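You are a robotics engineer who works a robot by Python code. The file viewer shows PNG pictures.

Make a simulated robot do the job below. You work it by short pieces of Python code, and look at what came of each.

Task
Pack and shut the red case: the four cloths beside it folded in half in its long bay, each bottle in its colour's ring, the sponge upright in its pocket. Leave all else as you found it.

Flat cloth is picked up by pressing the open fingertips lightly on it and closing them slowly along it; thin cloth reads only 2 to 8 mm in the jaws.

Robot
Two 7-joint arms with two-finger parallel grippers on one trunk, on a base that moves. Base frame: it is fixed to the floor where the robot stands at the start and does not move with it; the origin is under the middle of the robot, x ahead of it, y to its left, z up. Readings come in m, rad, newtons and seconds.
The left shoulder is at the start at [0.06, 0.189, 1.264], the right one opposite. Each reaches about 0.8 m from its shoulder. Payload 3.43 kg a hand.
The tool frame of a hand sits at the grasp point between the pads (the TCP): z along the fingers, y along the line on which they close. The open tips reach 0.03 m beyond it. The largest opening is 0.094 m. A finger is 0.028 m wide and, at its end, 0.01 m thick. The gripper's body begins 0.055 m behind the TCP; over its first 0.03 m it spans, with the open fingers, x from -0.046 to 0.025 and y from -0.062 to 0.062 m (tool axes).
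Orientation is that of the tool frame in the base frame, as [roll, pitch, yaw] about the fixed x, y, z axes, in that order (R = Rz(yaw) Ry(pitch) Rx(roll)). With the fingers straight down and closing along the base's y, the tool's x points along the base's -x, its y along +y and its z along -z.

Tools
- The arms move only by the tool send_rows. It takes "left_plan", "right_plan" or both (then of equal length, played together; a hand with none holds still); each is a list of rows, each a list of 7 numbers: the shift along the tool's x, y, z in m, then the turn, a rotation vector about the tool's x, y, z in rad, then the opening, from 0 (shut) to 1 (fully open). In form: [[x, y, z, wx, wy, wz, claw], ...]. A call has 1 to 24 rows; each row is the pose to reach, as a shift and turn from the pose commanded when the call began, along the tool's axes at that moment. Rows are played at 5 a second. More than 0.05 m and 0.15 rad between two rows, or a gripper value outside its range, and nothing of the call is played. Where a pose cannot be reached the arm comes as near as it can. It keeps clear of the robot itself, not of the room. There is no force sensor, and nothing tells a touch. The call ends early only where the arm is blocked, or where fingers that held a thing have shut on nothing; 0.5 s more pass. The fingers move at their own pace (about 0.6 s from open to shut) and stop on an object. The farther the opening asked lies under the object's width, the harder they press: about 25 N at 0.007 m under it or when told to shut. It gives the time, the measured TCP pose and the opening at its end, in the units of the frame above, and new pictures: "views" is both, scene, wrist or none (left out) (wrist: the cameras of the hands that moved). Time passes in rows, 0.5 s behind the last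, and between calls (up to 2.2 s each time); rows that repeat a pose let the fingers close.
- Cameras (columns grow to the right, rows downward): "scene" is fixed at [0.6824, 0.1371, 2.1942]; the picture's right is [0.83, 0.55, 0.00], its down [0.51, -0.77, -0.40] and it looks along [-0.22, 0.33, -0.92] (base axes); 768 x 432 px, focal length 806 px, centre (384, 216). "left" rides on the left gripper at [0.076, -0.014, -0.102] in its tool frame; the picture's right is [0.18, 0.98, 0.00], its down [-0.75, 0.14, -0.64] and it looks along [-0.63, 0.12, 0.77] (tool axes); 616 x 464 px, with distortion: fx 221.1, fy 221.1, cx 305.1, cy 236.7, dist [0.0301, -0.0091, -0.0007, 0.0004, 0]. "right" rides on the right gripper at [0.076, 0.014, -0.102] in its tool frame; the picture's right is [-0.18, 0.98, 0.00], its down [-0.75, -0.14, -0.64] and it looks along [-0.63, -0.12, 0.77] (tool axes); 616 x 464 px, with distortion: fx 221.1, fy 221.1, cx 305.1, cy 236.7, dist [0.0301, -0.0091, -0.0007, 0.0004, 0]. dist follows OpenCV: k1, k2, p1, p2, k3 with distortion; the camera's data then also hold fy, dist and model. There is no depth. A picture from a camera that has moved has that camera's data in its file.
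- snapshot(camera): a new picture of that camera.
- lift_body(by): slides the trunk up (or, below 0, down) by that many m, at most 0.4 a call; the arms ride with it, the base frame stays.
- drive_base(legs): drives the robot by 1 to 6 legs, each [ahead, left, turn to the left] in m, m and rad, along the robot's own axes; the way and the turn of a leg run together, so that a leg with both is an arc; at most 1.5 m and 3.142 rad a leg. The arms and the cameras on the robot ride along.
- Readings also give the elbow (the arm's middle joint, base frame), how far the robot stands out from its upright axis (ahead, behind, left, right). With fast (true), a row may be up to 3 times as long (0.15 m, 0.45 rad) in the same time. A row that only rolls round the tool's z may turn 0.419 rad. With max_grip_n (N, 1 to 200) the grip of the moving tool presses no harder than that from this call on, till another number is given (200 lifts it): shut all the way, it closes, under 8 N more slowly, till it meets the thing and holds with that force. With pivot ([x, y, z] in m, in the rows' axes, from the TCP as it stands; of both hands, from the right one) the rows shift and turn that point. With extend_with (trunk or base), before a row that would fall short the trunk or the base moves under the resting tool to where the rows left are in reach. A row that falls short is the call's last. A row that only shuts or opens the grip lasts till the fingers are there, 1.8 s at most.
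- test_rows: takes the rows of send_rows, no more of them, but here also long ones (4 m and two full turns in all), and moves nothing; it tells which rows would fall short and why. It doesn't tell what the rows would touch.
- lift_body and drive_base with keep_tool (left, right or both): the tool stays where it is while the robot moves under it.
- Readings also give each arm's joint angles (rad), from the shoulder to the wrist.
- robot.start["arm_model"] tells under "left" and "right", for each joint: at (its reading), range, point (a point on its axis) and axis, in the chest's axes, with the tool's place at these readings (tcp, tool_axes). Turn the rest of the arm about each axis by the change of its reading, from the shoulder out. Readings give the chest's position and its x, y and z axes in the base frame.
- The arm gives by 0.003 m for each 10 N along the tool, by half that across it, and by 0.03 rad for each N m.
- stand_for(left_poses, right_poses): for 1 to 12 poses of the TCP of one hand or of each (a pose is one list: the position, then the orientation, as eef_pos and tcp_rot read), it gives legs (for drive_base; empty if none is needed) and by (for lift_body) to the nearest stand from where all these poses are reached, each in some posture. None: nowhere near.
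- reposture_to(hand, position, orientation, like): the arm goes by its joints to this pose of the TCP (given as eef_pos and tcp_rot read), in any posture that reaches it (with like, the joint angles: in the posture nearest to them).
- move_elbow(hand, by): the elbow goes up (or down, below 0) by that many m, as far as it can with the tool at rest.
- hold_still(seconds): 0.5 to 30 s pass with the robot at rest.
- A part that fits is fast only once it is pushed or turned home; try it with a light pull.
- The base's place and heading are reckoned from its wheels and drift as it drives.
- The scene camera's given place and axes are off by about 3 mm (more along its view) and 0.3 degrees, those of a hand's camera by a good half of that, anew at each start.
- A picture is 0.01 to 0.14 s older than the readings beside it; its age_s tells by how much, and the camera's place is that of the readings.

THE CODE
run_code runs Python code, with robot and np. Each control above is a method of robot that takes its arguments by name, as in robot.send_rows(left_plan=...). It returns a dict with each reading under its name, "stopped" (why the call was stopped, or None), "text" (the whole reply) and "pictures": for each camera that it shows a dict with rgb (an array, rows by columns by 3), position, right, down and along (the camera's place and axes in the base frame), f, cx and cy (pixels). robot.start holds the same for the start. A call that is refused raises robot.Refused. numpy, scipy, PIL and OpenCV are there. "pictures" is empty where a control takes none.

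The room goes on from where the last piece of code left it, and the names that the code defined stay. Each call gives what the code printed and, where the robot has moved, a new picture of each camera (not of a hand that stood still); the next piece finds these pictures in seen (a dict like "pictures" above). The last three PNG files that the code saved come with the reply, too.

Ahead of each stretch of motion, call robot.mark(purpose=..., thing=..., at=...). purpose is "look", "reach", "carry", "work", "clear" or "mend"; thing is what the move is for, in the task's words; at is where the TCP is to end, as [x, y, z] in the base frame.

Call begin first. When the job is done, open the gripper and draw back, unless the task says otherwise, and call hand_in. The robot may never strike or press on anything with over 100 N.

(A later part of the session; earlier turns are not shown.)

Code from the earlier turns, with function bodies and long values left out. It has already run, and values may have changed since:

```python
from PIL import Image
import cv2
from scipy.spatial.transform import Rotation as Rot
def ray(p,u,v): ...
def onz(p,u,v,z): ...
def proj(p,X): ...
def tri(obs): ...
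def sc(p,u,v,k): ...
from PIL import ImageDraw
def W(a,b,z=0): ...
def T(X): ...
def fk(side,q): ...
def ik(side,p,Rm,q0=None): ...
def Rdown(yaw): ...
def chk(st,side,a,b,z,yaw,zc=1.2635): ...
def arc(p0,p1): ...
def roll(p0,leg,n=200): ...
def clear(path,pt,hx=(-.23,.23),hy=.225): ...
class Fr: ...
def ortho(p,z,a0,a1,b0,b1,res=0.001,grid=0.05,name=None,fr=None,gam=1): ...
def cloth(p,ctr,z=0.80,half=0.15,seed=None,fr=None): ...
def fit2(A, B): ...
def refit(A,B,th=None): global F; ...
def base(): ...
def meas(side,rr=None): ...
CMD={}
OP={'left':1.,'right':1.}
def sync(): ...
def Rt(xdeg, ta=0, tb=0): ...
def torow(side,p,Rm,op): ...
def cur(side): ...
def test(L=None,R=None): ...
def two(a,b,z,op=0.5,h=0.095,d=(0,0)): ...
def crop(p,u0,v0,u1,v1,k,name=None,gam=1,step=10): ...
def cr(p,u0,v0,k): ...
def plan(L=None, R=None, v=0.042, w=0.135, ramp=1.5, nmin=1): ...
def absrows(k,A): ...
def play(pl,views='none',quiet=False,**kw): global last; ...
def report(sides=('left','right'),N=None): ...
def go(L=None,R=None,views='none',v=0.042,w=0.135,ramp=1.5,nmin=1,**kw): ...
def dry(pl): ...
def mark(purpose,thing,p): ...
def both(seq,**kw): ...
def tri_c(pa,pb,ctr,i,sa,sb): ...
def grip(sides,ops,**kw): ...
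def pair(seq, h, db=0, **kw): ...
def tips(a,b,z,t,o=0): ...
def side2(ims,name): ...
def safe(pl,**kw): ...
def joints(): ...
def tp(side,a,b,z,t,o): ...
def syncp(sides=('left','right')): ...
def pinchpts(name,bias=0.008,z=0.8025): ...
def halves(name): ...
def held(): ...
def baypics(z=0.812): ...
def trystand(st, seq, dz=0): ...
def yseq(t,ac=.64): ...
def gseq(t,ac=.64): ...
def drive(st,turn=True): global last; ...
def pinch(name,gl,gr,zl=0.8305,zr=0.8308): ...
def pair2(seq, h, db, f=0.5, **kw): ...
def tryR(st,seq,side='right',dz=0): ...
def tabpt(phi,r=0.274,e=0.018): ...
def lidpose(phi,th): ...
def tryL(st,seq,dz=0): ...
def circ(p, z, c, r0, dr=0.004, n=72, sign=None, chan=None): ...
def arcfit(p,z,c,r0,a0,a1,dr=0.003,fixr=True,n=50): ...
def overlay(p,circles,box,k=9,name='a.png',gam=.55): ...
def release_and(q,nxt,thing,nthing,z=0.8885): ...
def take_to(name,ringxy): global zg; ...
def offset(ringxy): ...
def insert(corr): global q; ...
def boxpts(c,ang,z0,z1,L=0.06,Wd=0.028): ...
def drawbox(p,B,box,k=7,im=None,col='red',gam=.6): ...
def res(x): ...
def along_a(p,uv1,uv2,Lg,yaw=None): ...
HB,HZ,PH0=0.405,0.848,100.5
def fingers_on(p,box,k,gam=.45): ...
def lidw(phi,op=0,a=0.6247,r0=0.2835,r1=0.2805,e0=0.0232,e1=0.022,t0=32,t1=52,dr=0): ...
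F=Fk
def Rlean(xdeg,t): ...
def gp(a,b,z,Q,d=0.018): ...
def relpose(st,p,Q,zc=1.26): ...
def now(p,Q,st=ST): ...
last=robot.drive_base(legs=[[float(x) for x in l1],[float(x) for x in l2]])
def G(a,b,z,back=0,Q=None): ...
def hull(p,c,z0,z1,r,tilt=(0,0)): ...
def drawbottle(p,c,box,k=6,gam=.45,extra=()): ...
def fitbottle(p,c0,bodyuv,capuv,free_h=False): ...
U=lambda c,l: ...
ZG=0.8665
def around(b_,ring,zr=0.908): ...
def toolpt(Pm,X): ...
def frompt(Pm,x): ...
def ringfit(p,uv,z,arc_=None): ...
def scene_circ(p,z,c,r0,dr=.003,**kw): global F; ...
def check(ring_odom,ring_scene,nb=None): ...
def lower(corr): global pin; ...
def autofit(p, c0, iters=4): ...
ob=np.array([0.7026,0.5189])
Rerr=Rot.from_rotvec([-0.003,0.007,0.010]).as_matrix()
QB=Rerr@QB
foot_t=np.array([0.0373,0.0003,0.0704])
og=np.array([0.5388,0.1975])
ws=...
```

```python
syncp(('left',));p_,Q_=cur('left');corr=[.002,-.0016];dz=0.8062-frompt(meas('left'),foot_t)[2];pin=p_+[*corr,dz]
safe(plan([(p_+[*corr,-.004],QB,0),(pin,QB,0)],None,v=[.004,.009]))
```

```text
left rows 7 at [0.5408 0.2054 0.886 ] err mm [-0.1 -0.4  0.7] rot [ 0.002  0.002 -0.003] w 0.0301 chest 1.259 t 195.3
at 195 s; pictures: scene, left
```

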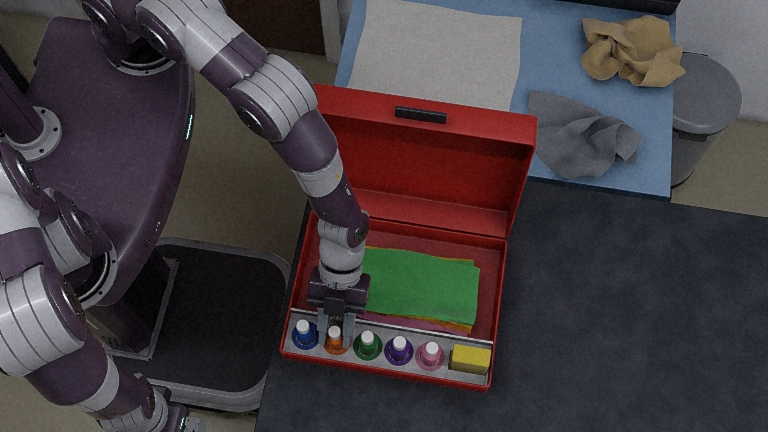

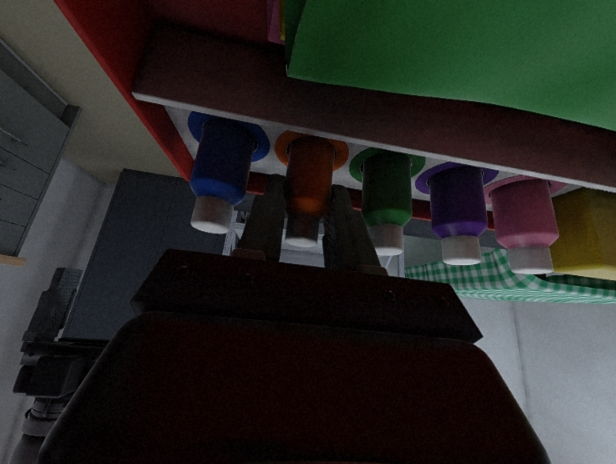

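```python
syncp();r_p,r_Q=cur('right');b0=base();print(r_p,b0)
def lidR(phi,op=0,a=0.625,hb=0.414,hz=0.848,r0=0.2835,r1=0.2805,e0=0.0232,e1=0.022,t0=33,t1=50,dr=0,yaw=270.):
    k=np.clip(phi/PH0,0,1);r=r1+(r0-r1)*k+dr;e=e1+(e0-e1)*k;f=np.radians(phi);Q=Rt(yaw,t1+(t0-t1)*k)
    C=np.array([a,hb-r*np.cos(f)+e*np.sin(f),hz+r*np.sin(f)+e*np.cos(f)]);return (C-Q@[.003,0,.026],Q,op)
Lw=[(pin+[0,.018,.042],QB,.39),(G(0.47,0.235,0.965),QB,.42),(G(0.388,0.285,0.962),QB,.45),(G(0.38,0.41,0.96),QB,.6),(G(0.372,0.50,0.96),QB,.9),(G(0.37,0.53,0.96),QB,1.)]
for tb,ta in((-15,0),(-20,-5),(-25,-10)):
    Rw=[(r_p+[.01,.005,.005],Rt(270,ta/3,tb/3),1.),([0.375,0.02,0.975],Rt(270,ta,tb),1.),([0.45,0.065,1.02],Rt(270,3,tb-8),1.),([0.55,0.17,1.12],Rt(270,22,-14),1.),([0.615,0.33,1.19],Rt(270,31,-3),1.),([0.625,0.42,1.19],Rt(270,33),1.)]
    OPk=OP['left'];OP['left']=.39;pl=plan(Lw,Rw,v=[.022,.036,.042,.044,.044,.036]);OP['left']=OPk
    N=len(pl['left']);idx=np.linspace(1,N-1,15).round().astype(int)
    Rr=pl['right'][idx].tolist()+[torow('right',*lidR(p,1)) for p in np.linspace(PH0,-1,9)];Lr=pl['left'][idx].tolist()+[pl['left'][-1].tolist()]*9
    print(tb,ta,N,robot.test_rows(left_plan=Lr,right_plan=Rr)['text'][:300]);dry(pl)
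```

```text
[ 0.3277 -0.0063  0.9504] [0.1393 0.3476 0.0005]
-15 0 20 right hand would fall short: row 3, 4, 5, 6, 7, 21, 22, 23, 24 (row 3: joint 2, 7 at its end (1 is at the shoulder); short by 0.032 m and 0.14 rad; another posture of the arm reaches the last pose; with extend_with the robot looks for a place from which the rows are in reach)
20 rows: right hand would fall short: row 4, 5, 6, 7, 8, 9 (row 4: joint 2, 7 at its end (1 is at the shoulder); short by 0.014 m and 0.07 rad; another posture of the arm reaches the last pose; with extend_with the robot looks for a place from which the rows are in reach)
-20 -5 20 every row is in reach
20 rows: every row is in reach
-25 -10 20 every row is in reach
20 rows: every row is in reach
at 195 s; pictures: scene
```

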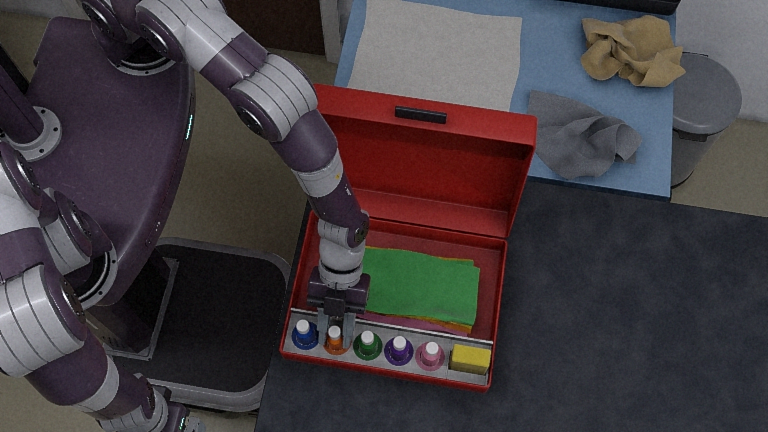

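```python
mark("clear","orange bottle",G(0.37,0.55,0.96))
if safe(plan([(pin+[0,0,.001],QB,.39)],None,v=.004),quiet=True):
    Lw=[(pin+[0,.018,.042],QB,.39),(G(0.47,0.235,0.965),QB,.42),(G(0.386,0.285,0.962),QB,.45),(G(0.378,0.41,0.96),QB,.5),(G(0.37,0.51,0.96),QB,.7),(G(0.365,0.56,0.96),QB,1.)]
    tb,ta=-24,-9
    Rw=[(r_p+[.01,.005,.005],Rt(270,ta/3,tb/3),1.),([0.375,0.02,0.975],Rt(270,ta,tb),1.),([0.45,0.065,1.02],Rt(270,3,tb-6),1.),([0.55,0.17,1.12],Rt(270,22,-14),1.),([0.615,0.33,1.19],Rt(270,31,-3),1.),([0.625,0.42,1.19],Rt(270,33),1.)]
    mark("reach","lid of the red case",lidR(PH0)[0])
    safe(plan(Lw,Rw,v=[.022,.036,.042,.044,.044,.036]),max_grip_n=25);joints()
```

```text
left rows 20 at [0.3652 0.5703 0.9731] err mm [ 0.2 -0.  -1.6] rot [0.003 0.    0.004] w 0.0937 chest 1.2587 t 202.0
right rows 20 at [0.6205 0.4223 1.1891] err mm [-4.5  2.3 -0.9] rot [-0.007 -0.006  0.004] w 0.0916 chest 1.2587 t 202.0
left [0.731, 0.553, 0.681, 2.115, -2.018, -0.494, -0.319]
right [-0.342, 0.408, 0.415, 1.347, 0.71, 0.892, -1.67]
at 202 s; pictures: scene, right, left
```

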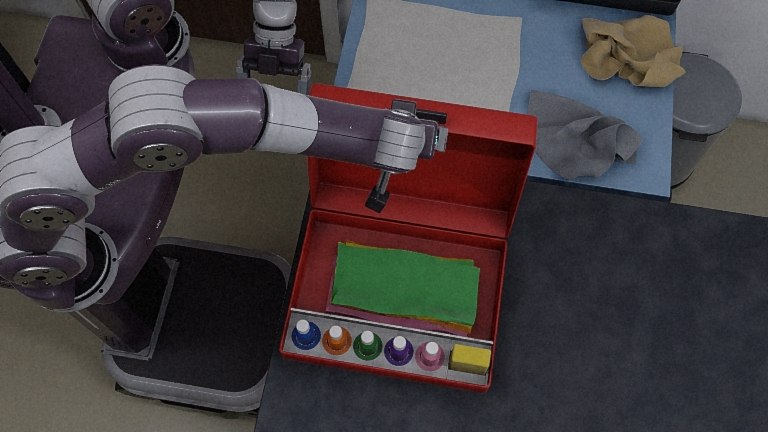

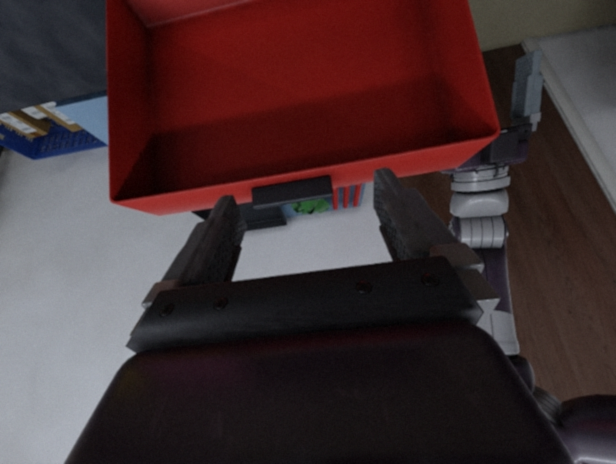

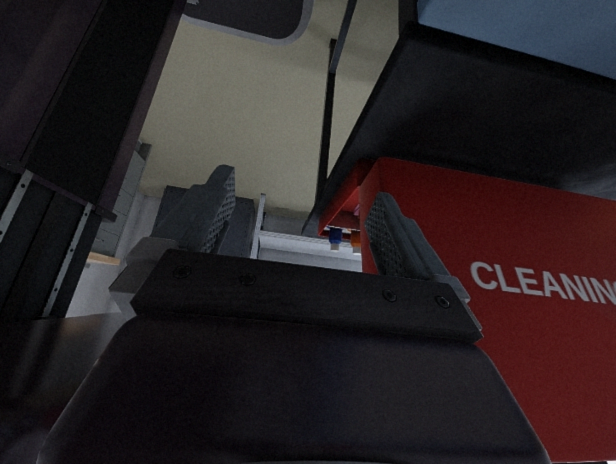

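```python
RX=seen['right'];SX=seen['scene'];LX=seen['left']
crop(RX,235,160,355,225,11,'a.png',.5)
side2([crop(RX,95,150,205,235,6,gam=.6),crop(RX,410,100,520,185,6,gam=.6)],'b.png')
ortho(SX,.83,0.42,0.84,0.12,0.45,.0004,.02,name='c.png',gam=.8)
syncp();test(None,[lidR(p,1) for p in np.linspace(PH0,-1,20)])
```

```text
right hand would fall short: row 11, 12, 13, 14, 15, 16, 17, 18, 19, 20 (row 11: joint 6 at its end (1 is at the shoulder); short by 0.016 m and 0.017 rad; another posture of the arm reaches the last pose; with extend_with the robot looks for a place from which the rows are in reach)
at 202 s; pictures: scene, a.png, b.png, c.png
```

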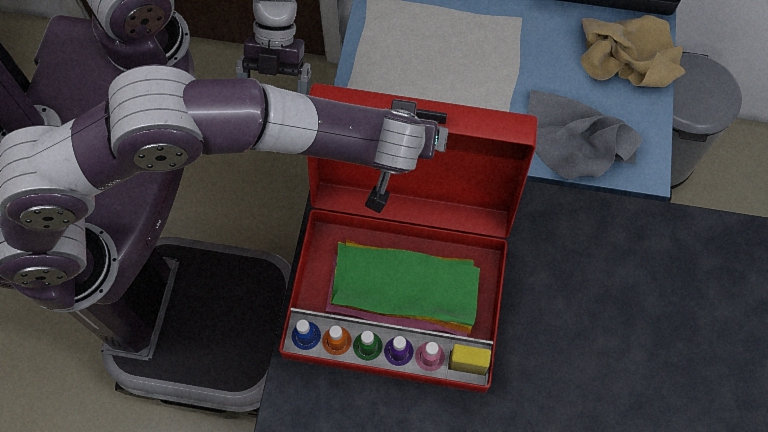

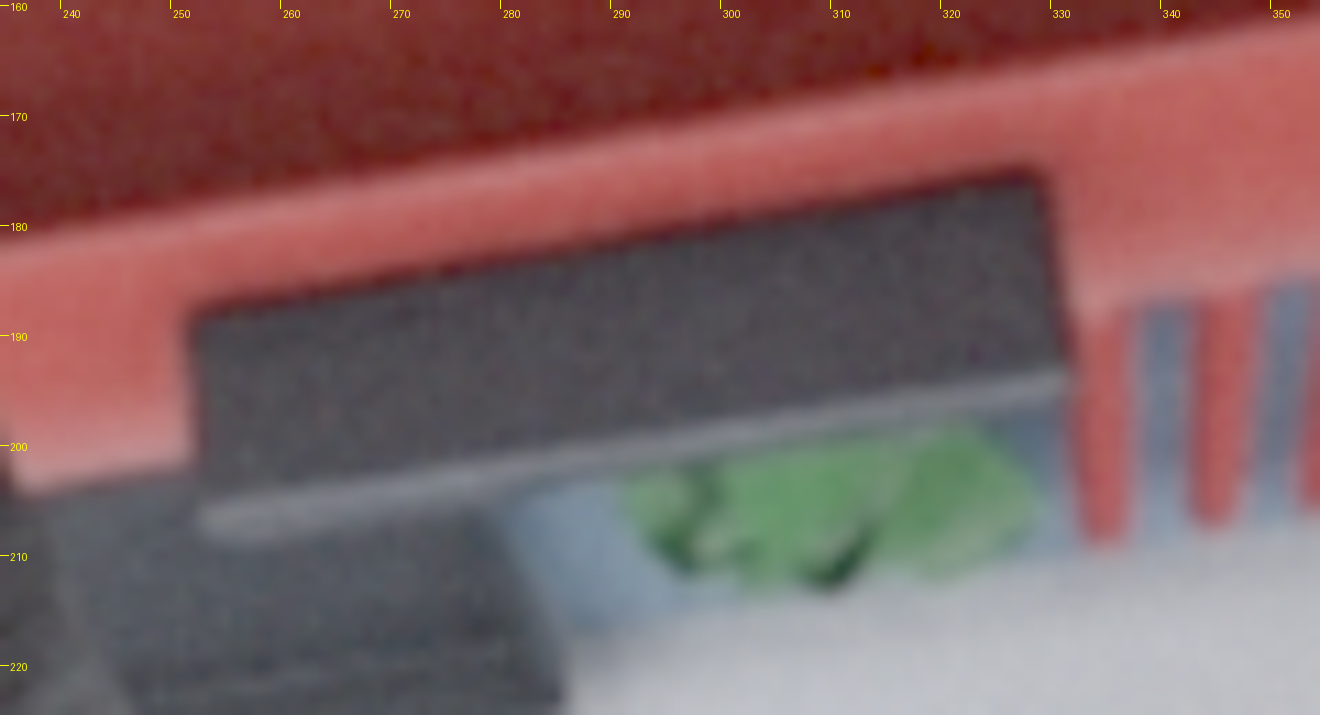

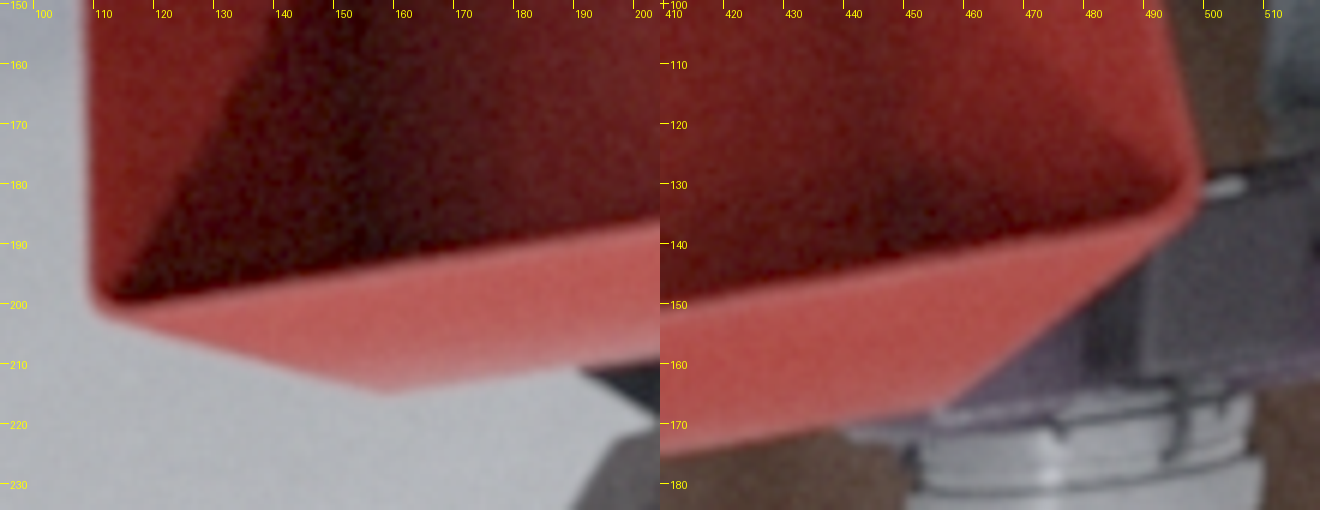

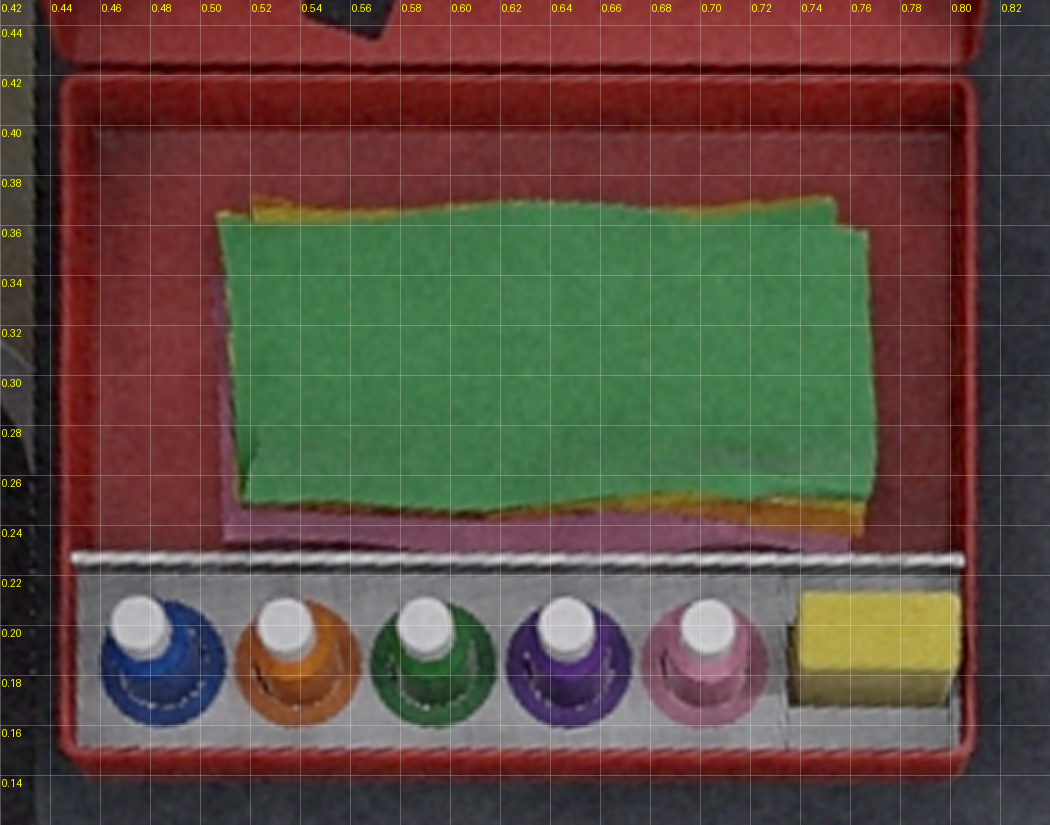

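```python
x_=cr(RX,235,160,11)
A1,A2=along_a(RX,(109.3,202),(501,134.5),.356);print('rim',A1,A2,(A1+A2)/2)
B1,B2=along_a(RX,(156,215.3),(459,166.5),.356);print('back',B1,B2,(B1+B2)/2)
yaw=(A1[1]-A2[1])/.356;print(yaw)
for Lg in(.080,):
    print('base',np.mean(along_a(RX,x_(186,310)[1:],x_(1047,167)[1:],Lg,yaw),0),'top',np.mean(along_a(RX,x_(198,510)[1:],x_(1073,368)[1:],Lg,yaw),0))
for t0,t1 in((33,40),(30,35),(30,30),(25,30),(25,25),(20,25),(20,20)):
    print(t0,t1,end=' ');print(robot.test_rows(right_plan=[torow('right',*lidR(p,1,t0=t0,t1=t1)) for p in np.linspace(PH0,-1,20)])['text'][:170])
```

```text
rim [0.8185 0.4729 1.1154] [0.4625 0.4736 1.1154] [0.6405 0.4733 1.1154]
back [0.8196 0.5308 1.1053] [0.4636 0.5311 1.1053] [0.6416 0.5309 1.1053]
-0.0018904154819447511
base [0.6406 0.4932 1.1122] top [0.6408 0.4954 1.1313]
33 40 every row is in reach
30 35 every row is in reach
30 30 every row is in reach
25 30 every row is in reach
25 25 every row is in reach
20 25 every row is in reach
20 20 every row is in reach
at 202 s; pictures: scene
```

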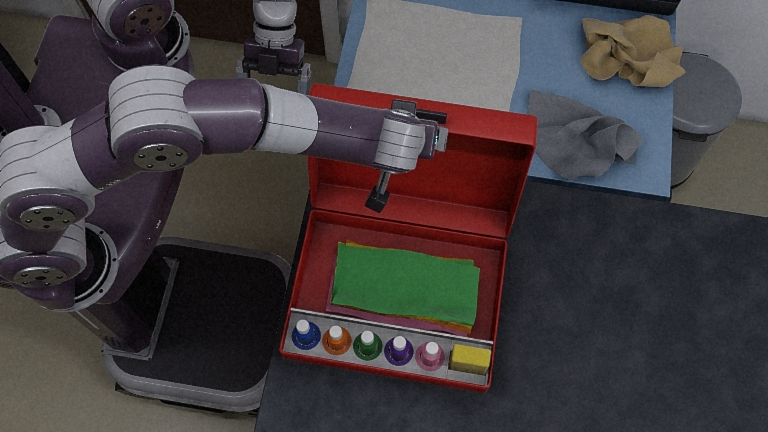

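```python
PAR=dict(a=0.6406,hb=0.4215,hz=0.850,r0=0.2849,e0=0.025,r1=0.2805,e1=0.022,t0=30,t1=38,cx=0.0012)
def lidR(phi,op=0,dr=0,**kw):
    P_={**PAR,**kw};k=np.clip(phi/PH0,0,1);mix=lambda n:P_[n+'1']+(P_[n+'0']-P_[n+'1'])*k
    f=np.radians(phi);Q=Rt(270,mix('t'));r=mix('r')+dr;e=mix('e')
    C=np.array([P_['a'],P_['hb']-r*np.cos(f)+e*np.sin(f),P_['hz']+r*np.sin(f)+e*np.cos(f)]);return (C-Q@[P_['cx'],0,.026],Q,op)
Rerr=Rot.from_rotvec([-0.006,-0.006,0.006]).as_matrix();CMD['right']=(meas('right')[0],F.R@Rerr@F.R.T@CMD['right'][1])
res_={t1:robot.test_rows(right_plan=[torow('right',*lidR(p,1,t1=t1)) for p in np.linspace(PH0,-1.5,20)])['text'][:170] for t1 in(42,38,34)};print(res_)
if 'every row' in res_[38]:
    w=lidR(PH0,1.,dr=0.003);print(w[0])
    safe(plan(None,[(w[0]-0.03*w[1][:,2]+[0,0,0.002],w[1],1.),w],v=[0.022,0.012]));joints()
```

```text
{42: 'right hand would fall short: row 19, 20 (row 19: joint 6 at its end (1 is at the shoulder); short by 0.027 m and 0.017 rad; another posture of the arm reaches the last po', 38: 'every row is in reach', 34: 'every row is in reach'}
[0.6406 0.4866 1.1516]
right rows 7 at [0.6412 0.4877 1.1517] err mm [0.6 1.1 0.1] rot [0.001 0.001 0.   ] w 0.0916 chest 1.2585 t 203.6
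left [0.731, 0.552, 0.681, 2.117, -2.018, -0.494, -0.321]
right [-0.466, 0.639, 0.347, 1.145, 0.634, 0.859, -1.487]
at 204 s; pictures: scene, right
```

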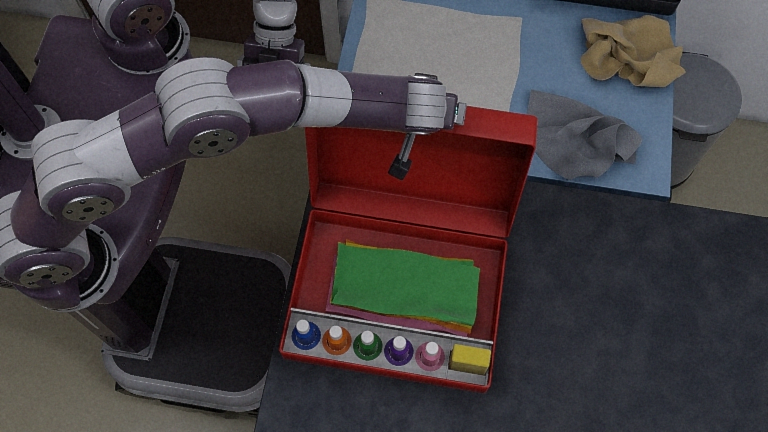

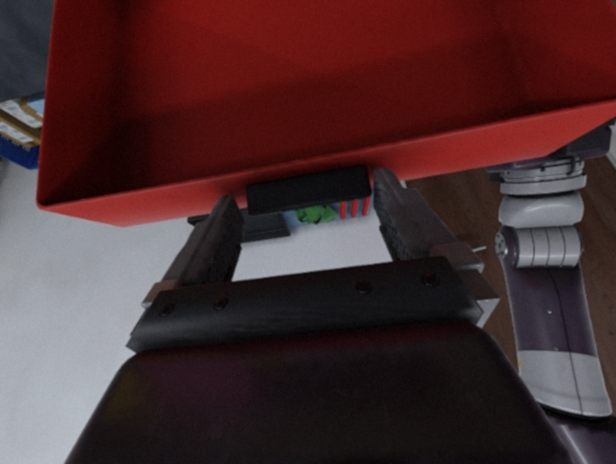

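```python
RY=seen['right']
def fingers_on(p,box,k,gam=.45,side='right'):
    im=crop(p,*box,k,gam=gam);d=ImageDraw.Draw(im);P,Q=meas(side);wd=last[side+'_width']/2
    for sy in(-1,1):
        for a,b in(((.014,.03),(-.014,.03)),((.014,.03),(.014,0)),((-.014,.03),(-.014,0))):
            X=np.array([P+Q@[x,sy*wd,z] for x,z in np.linspace(a,b,10)])
            for u,v in proj(p,X):
                x,y=(u-box[0]+.5)*k,(v-box[1]+.5)*k;d.ellipse([x-1.5,y-1.5,x+1.5,y+1.5],fill='cyan')
    return im
fingers_on(RY,(205,140,405,245),7).save('a.png')
```

```text
at 204 s; pictures: a.png
```

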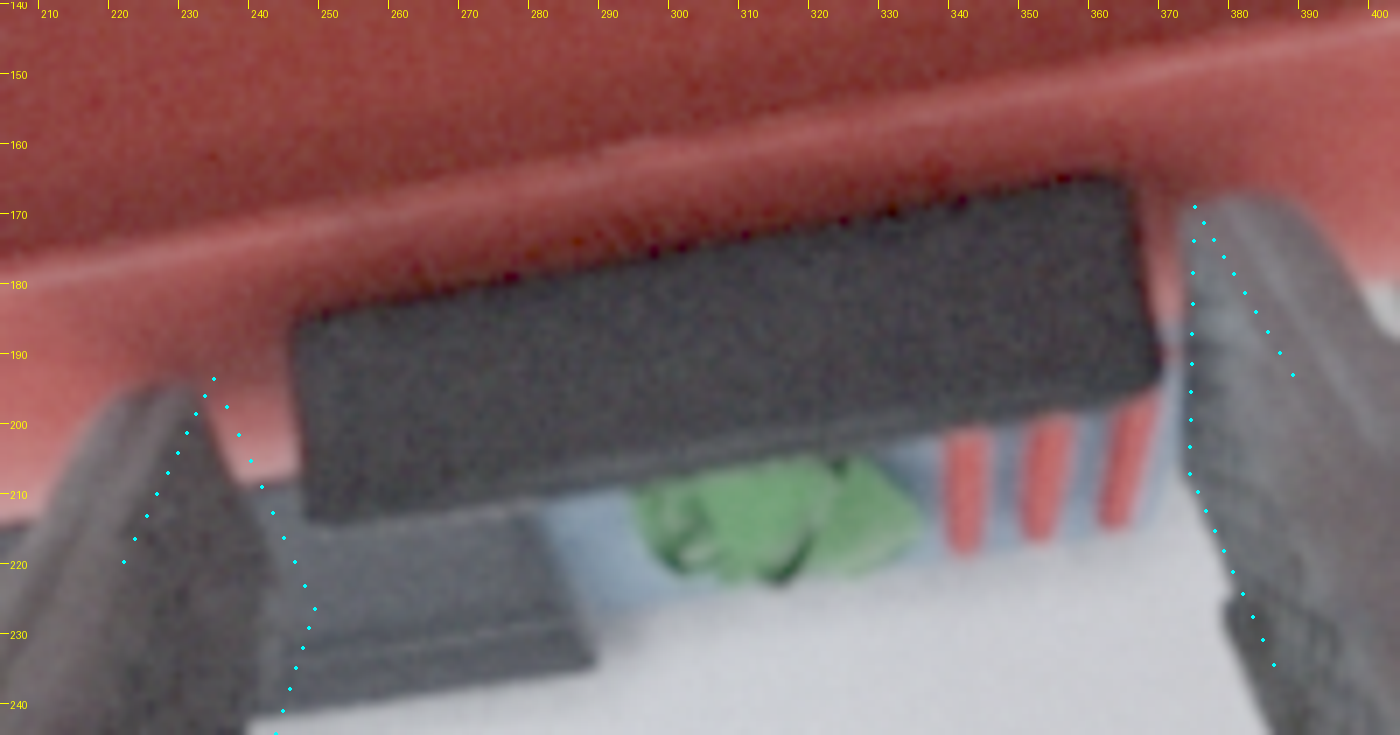

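```python
y_=cr(RY,205,140,7);P,Q=meas('right');Pt,Qt=F.T(P),F.R.T@Q
for nm,u1,u2 in(('base',(288,318),(1132,167)),('top',(303,510),(1166,370))):
    X1,X2=along_a(RY,y_(*u1)[1:],y_(*u2)[1:],.08,0);X=(X1+X2)/2;print(nm,X,'tool',Qt.T@(X-Pt),X1-X2)
print('tip corners',Pt+Qt@[.014,0,.03],Pt+Qt@[0,0,.03],Pt+Qt@[-.014,0,.03])
```

```text
base [0.6397 0.491  1.1131] tool [0.0165 0.0014 0.0351] [ 0.08   -0.     -0.0001]
top [0.6399 0.4947 1.132 ] tool [0.0038 0.0013 0.0206] [ 0.08   -0.     -0.0001]
tip corners [0.6412 0.4906 1.1187] [0.6412 0.5027 1.1257] [0.6412 0.5148 1.1328]
at 204 s; pictures: none, as the robot has not moved
```

```python
PAR.update(a=0.639,hb=0.4225,hz=0.849,r0=0.2865,e0=0.0232,r1=0.2818,e1=0.022,cx=0.0011)
syncp(('right',));w=lidR(PH0,1.);print(w[0],w[0]+w[1]@[.0011,0,.026])
if safe(plan(None,[w],v=0.005)):
    mark("work","lid of the red case",lidR(0)[0])
    grip(('right',),[0.],max_grip_n=25)
    if 0.075<last['right_width']<0.083:
        syncp(('right',))
        safe(plan(None,[lidR(p) for p in np.linspace(PH0,32,15)[1:]],v=0.024,ramp=2.5));joints()
```

```text
[0.639  0.4855 1.1495] [0.639  0.4975 1.1265]
right rows 2 at [0.6387 0.4848 1.1496] err mm [-0.3 -0.7  0.1] rot [ 0.001  0.    -0.002] w 0.0916 chest 1.2585 t 204.3
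right rows 1 at [0.6379 0.4851 1.1493] err mm [-1.1 -0.3 -0.2] rot [-0.001  0.003  0.001] w 0.0799 chest 1.2585 t 205.3
right rows 17 at [0.6361 0.1835 1.037 ] err mm [-2.9  3.6 -2.9] rot [ 0.009 -0.009  0.   ] w 0.0799 chest 1.2586 t 209.0
left [0.731, 0.553, 0.679, 2.115, -2.019, -0.494, -0.318]
right [0.225, 0.651, 0.613, 1.244, 0.784, 0.956, -2.368]
at 209 s; pictures: scene, right
```

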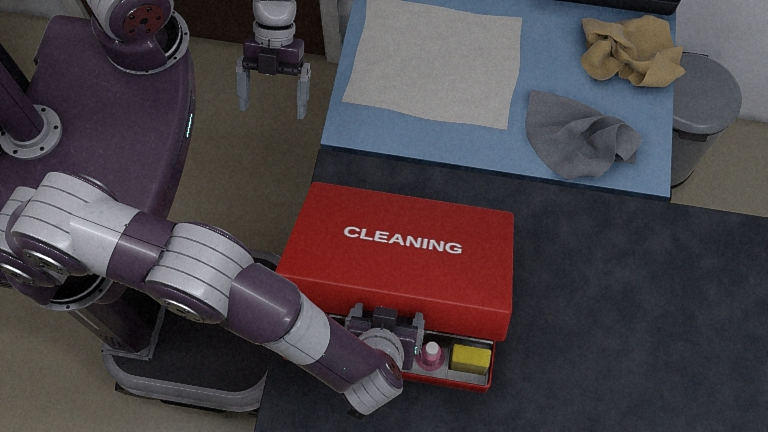

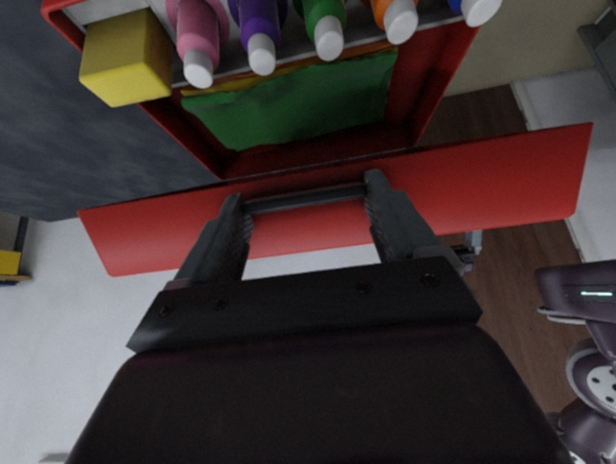

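```python
RZ=seen['right'];SZ=seen['scene']
side2([ortho(RZ,z,0.43,0.85,0.12,0.46,.0006,.02,gam=.7) for z in(.89,.848)],'a.png')
fingers_on(RZ,(205,140,405,255),7).save('b.png')
for nm,uv in(('pink',(199,77)),('purple',(262,64)),('green',(330,47)),('orange',(402,29))): print(nm,[F.T(onz(RZ,*uv,z))[:2] for z in(.887,.89,.893)])
print('lid rim',along_a(RZ,(77,210),(594,121.5),.356),'top',along_a(RZ,(109,277),(577,216),.356))
d=cv2.absdiff(SZ['rgb'][345:400,440:505],SX['rgb'][345:400,440:505]);print(d.mean())
side2([crop(SX,440,335,505,400,8,gam=.7),crop(SZ,440,335,505,400,8,gam=.7)],'c.png')
```

```text
pink [array([0.7159, 0.2002]), array([0.7144, 0.198 ]), array([0.7129, 0.1957])]
purple [array([0.6606, 0.2014]), array([0.66  , 0.1991]), array([0.6594, 0.1969])]
green [array([0.6042, 0.2008]), array([0.6045, 0.1986]), array([0.6048, 0.1964])]
orange [array([0.5494, 0.2007]), array([0.5506, 0.1984]), array([0.5518, 0.1962])]
lid rim (array([0.8168, 0.2   , 0.9923]), array([0.4608, 0.2001, 0.9923])) top (array([0.8192, 0.233 , 1.0423]), array([0.4632, 0.2271, 1.0423]))
11.156829836829838
at 209 s; pictures: a.png, b.png, c.png
```

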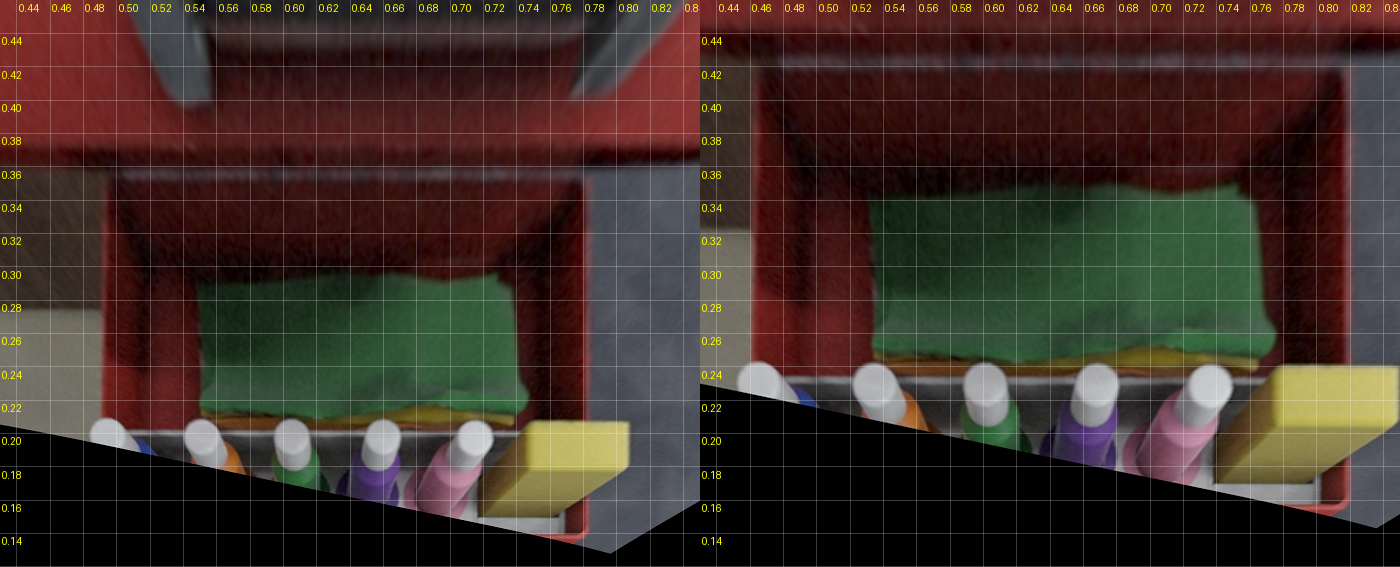

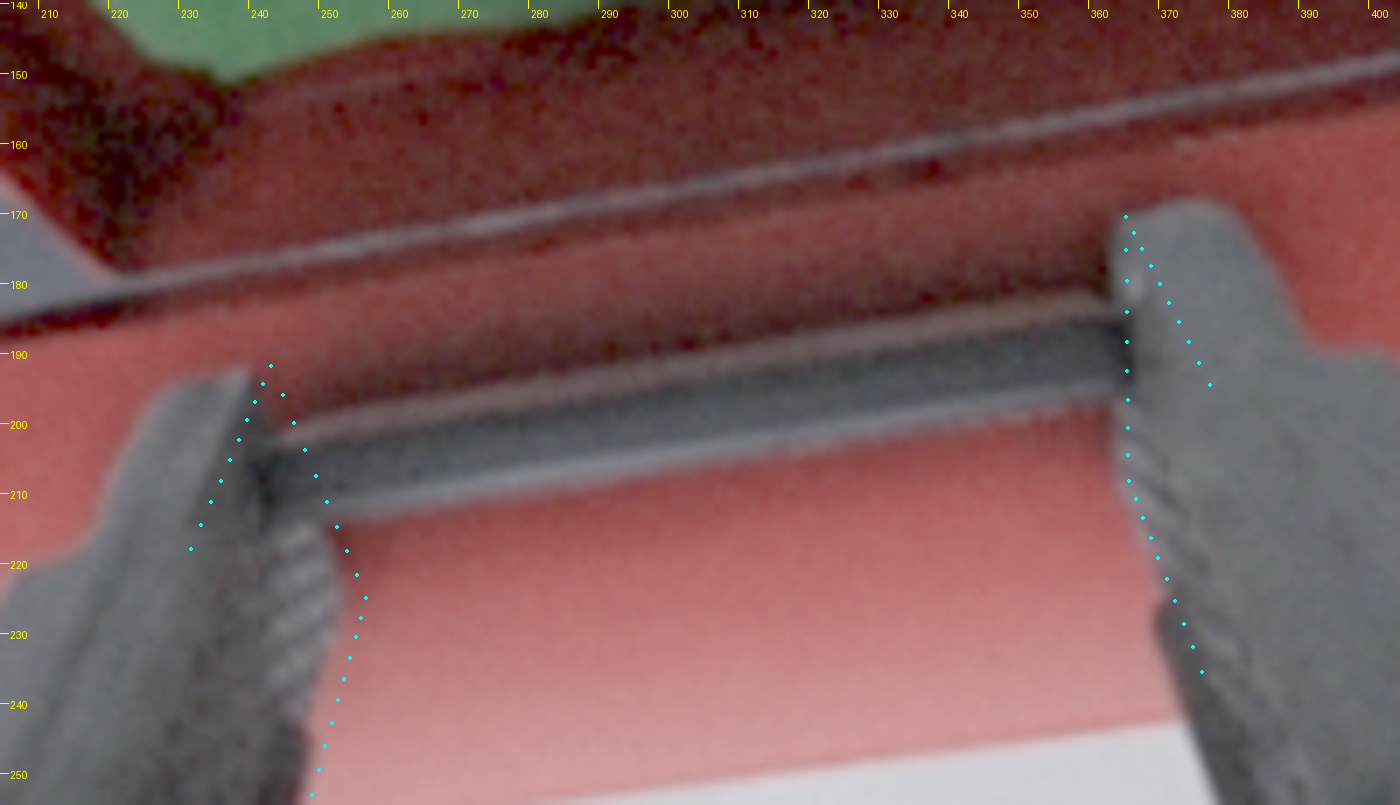

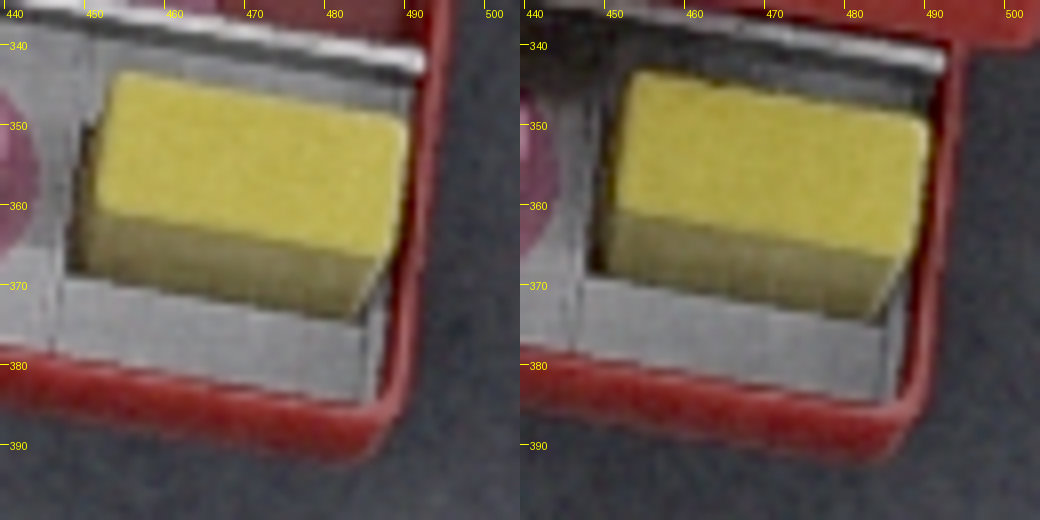

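```python
z_=cr(RZ,205,140,7);P,Q=meas('right');Pt,Qt=F.T(P),F.R.T@Q
X1,X2=along_a(RZ,z_(250,485)[1:],z_(1135,352)[1:],.08,0);X=(X1+X2)/2;print('tab end',X,Qt.T@(X-Pt))
Cn=Pt+Qt@[.0011,0,.026];hb,hz=0.425,0.849
ph=np.arctan2(X[2]-hz,hb-X[1])-np.arcsin(0.0215/np.hypot(X[2]-hz,hb-X[1]));print('phi',np.degrees(ph),'R',np.hypot(X[2]-hz,hb-X[1]))
rC=(hb-Cn[1])*np.cos(ph)+(Cn[2]-hz)*np.sin(ph);eC=-(hb-Cn[1])*np.sin(ph)+(Cn[2]-hz)*np.cos(ph);print(rC,eC)
syncp(('right',));ph0=np.degrees(ph)
def lidE(phi,op=0):
    k=phi/ph0;f=np.radians(phi);Q=Rt(270,37.5-2*k);r=rC+0.001*(1-k)
    C=np.array([Cn[0]+0.002*(1-k),hb-r*np.cos(f)+eC*np.sin(f),hz+r*np.sin(f)+eC*np.cos(f)]);return (C-Q@[.0011,0,.026],Q,op)
print(lidE(ph0)[0],Pt,lidE(0)[0])
phs=[26,20,14,8,4,0.0]
safe(plan(None,[lidE(p) for p in phs],v=[.022,.022,.022,.02,.014,.008],ramp=1.5));joints()
```

```text
tab end [0.6381 0.1882 1.0175] [ 0.0077 -0.0018  0.0185]
phi 31.197699247501372 R 0.2906540703150849
0.280384858621851 0.024641875611136607
[0.6363 0.1837 1.0371] [0.6361 0.1835 1.037 ] [0.6383 0.1287 0.8949]
right rows 11 at [0.6361 0.1259 0.8988] err mm [-2.2 -2.8  3.9] rot [ 0.014  0.005 -0.004] w 0.0799 chest 1.2609 t 211.7
left [0.731, 0.546, 0.709, 2.093, -2.023, -0.496, -0.312]
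right [0.356, 1.161, 0.513, 0.934, 0.78, 0.972, -2.515]
at 212 s; pictures: scene, right
```

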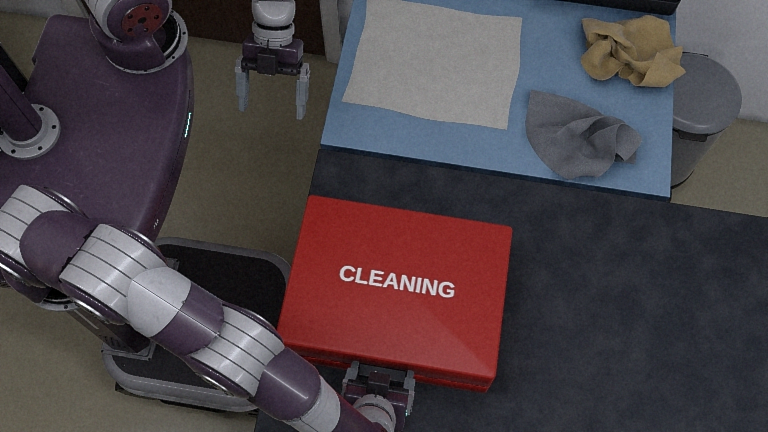

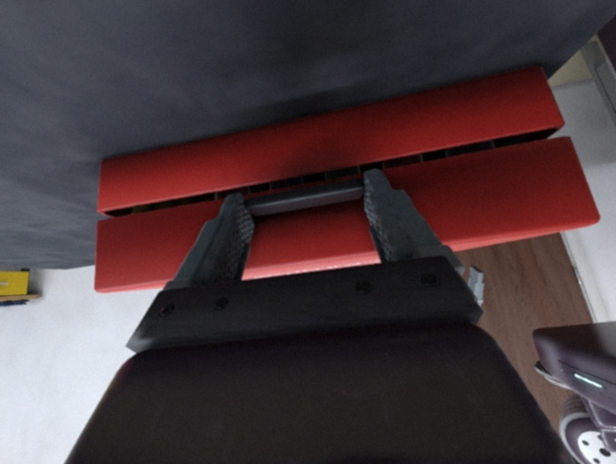

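```python
R20=seen['right'];L20=robot.snapshot(camera='left')['pictures']['left']
def front(p,b,a0=.44,a1=.84,z0=.79,z1=.93,res=.0003,gam=.6):
    a=np.arange(a0,a1,res);z=np.arange(z1,z0,-res);A,Z=np.meshgrid(a,z)
    uv=proj(p,F.W(np.stack([A,np.full_like(A,b),Z],-1).reshape(-1,3))).reshape(*A.shape,2).astype(np.float32)
    im=Image.fromarray((255*(cv2.remap(p['rgb'],uv[...,0],uv[...,1],cv2.INTER_CUBIC)/255)**gam).astype(np.uint8));d=ImageDraw.Draw(im,'RGBA')
    for g in np.arange(z0,z1,.01): y=(z1-g)/res;d.line([0,y,im.width,y],fill=(255,255,255,50));d.text((2,y),'%.2f'%g,fill='yellow')
    for g in np.arange(a0,a1,.02): d.text(((g-a0)/res,2),'%.2f'%g,fill='yellow')
    return im
front(R20,.154).save('a.png');fingers_on(R20,(205,140,405,255),7).save('b.png');crop(L20,290,140,480,290,6,'c.png',.5)
```

```text
at 212 s; pictures: a.png, b.png, c.png
```

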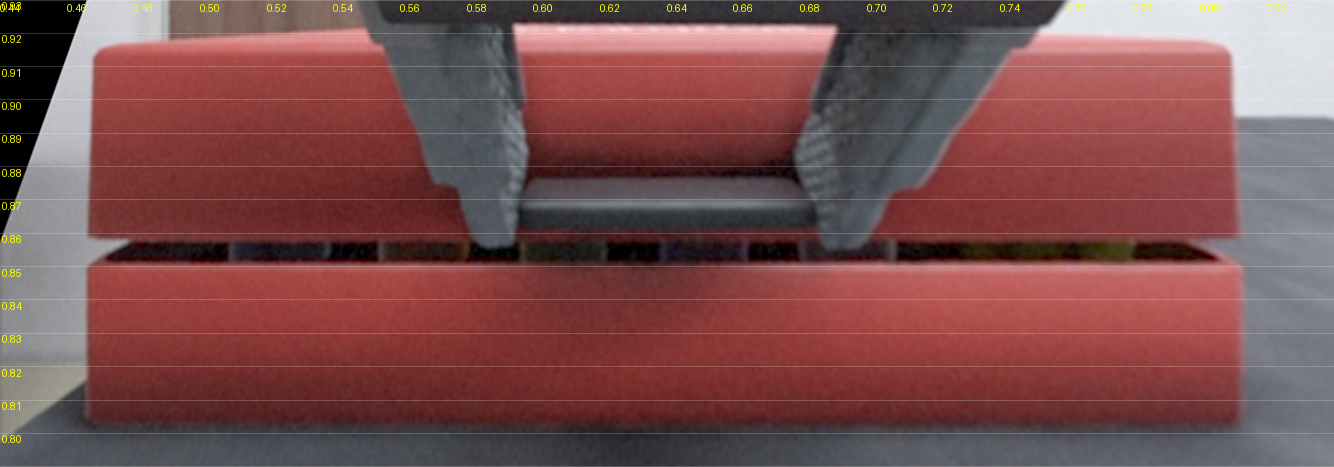

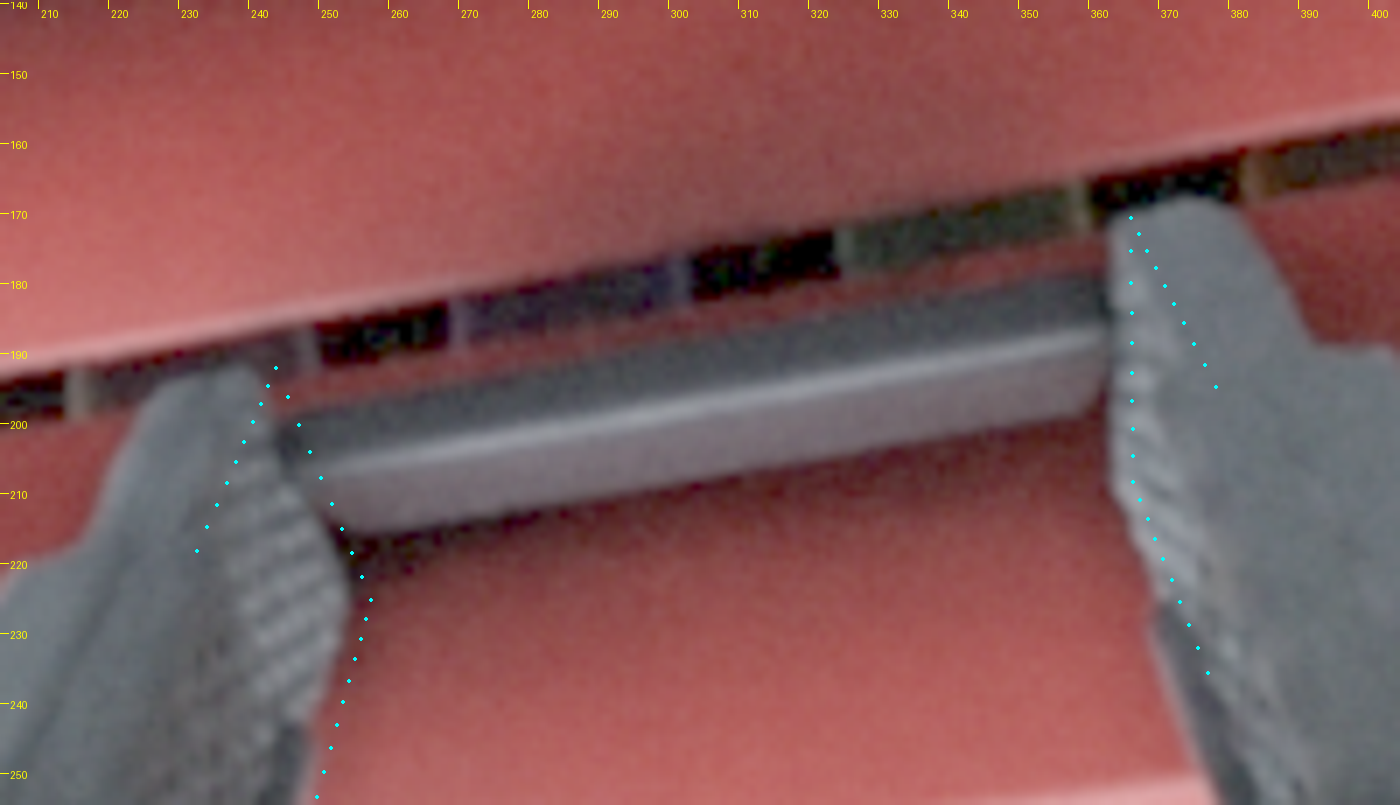

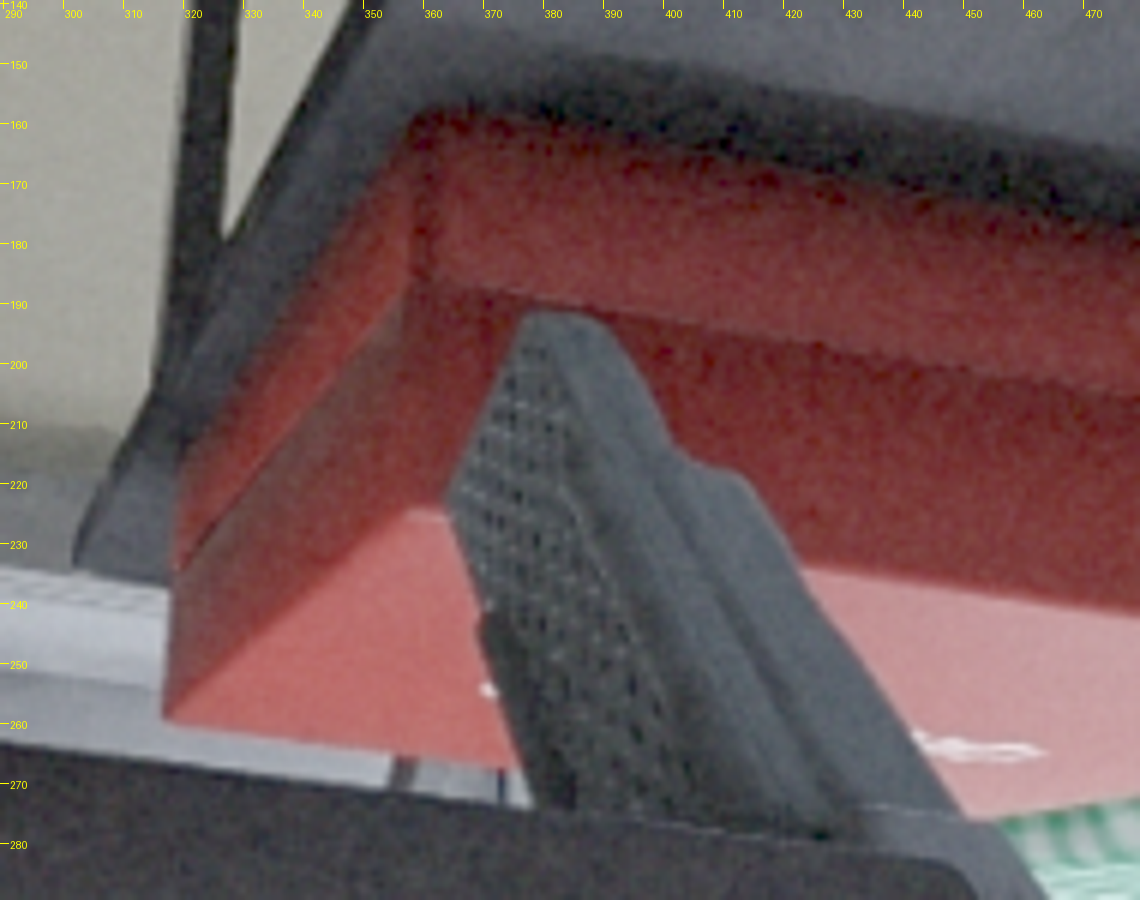

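```python
p_,Q_=cur('right');Cc=p_+Q_@[.0011,0,.026];Q2=Rt(270,36.5)
safe(plan(None,[(Cc+[0,0,-.009]-Q2@[.0011,0,.026],Q2,0)],v=.003));joints()
```

```text
right rows 5 at [0.6364 0.1255 0.8916] err mm [-1.9 -3.5  5.4] rot [ 0.018  0.012 -0.003] w 0.0799 chest 1.2609 t 212.9
left [0.731, 0.545, 0.707, 2.093, -2.025, -0.496, -0.312]
right [0.351, 1.18, 0.506, 0.92, 0.77, 0.962, -2.501]
at 213 s; pictures: scene, right
```

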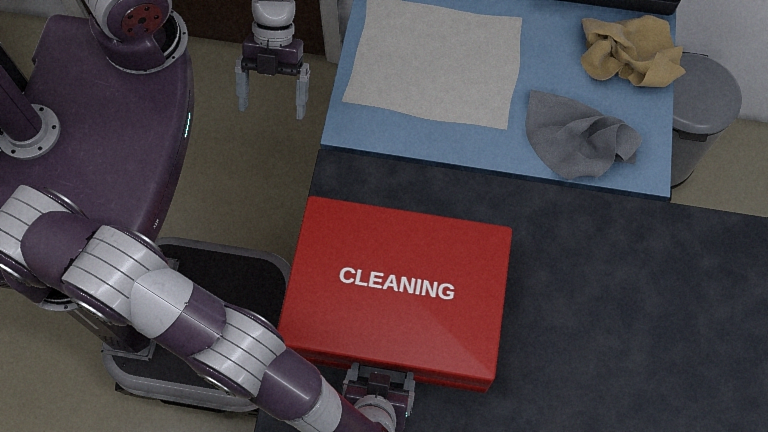

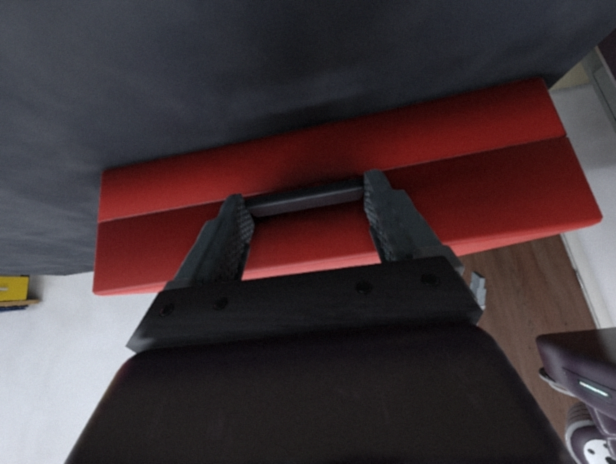

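```python
front(seen['right'],.154).save('a.png')
p_,Q_=cur('right');pm=F.T(meas('right')[0]);print(p_,pm)
OPk=OP['right'];OP['right']=1.
pl=plan(None,[(pm-0.03*Q_[:,2]+[0,-.006,0],Rt(270,34),1.),([0.60,0.07,0.975],Rt(270,24),1.),([0.52,0.04,1.03],Rt(270,12),1.)],v=[.02,.035,.04]);OP['right']=OPk;dry(pl)
```

```text
[0.6383 0.129  0.8862] [0.6364 0.1255 0.8916]
9 rows: every row is in reach
at 213 s; pictures: scene, a.png
```

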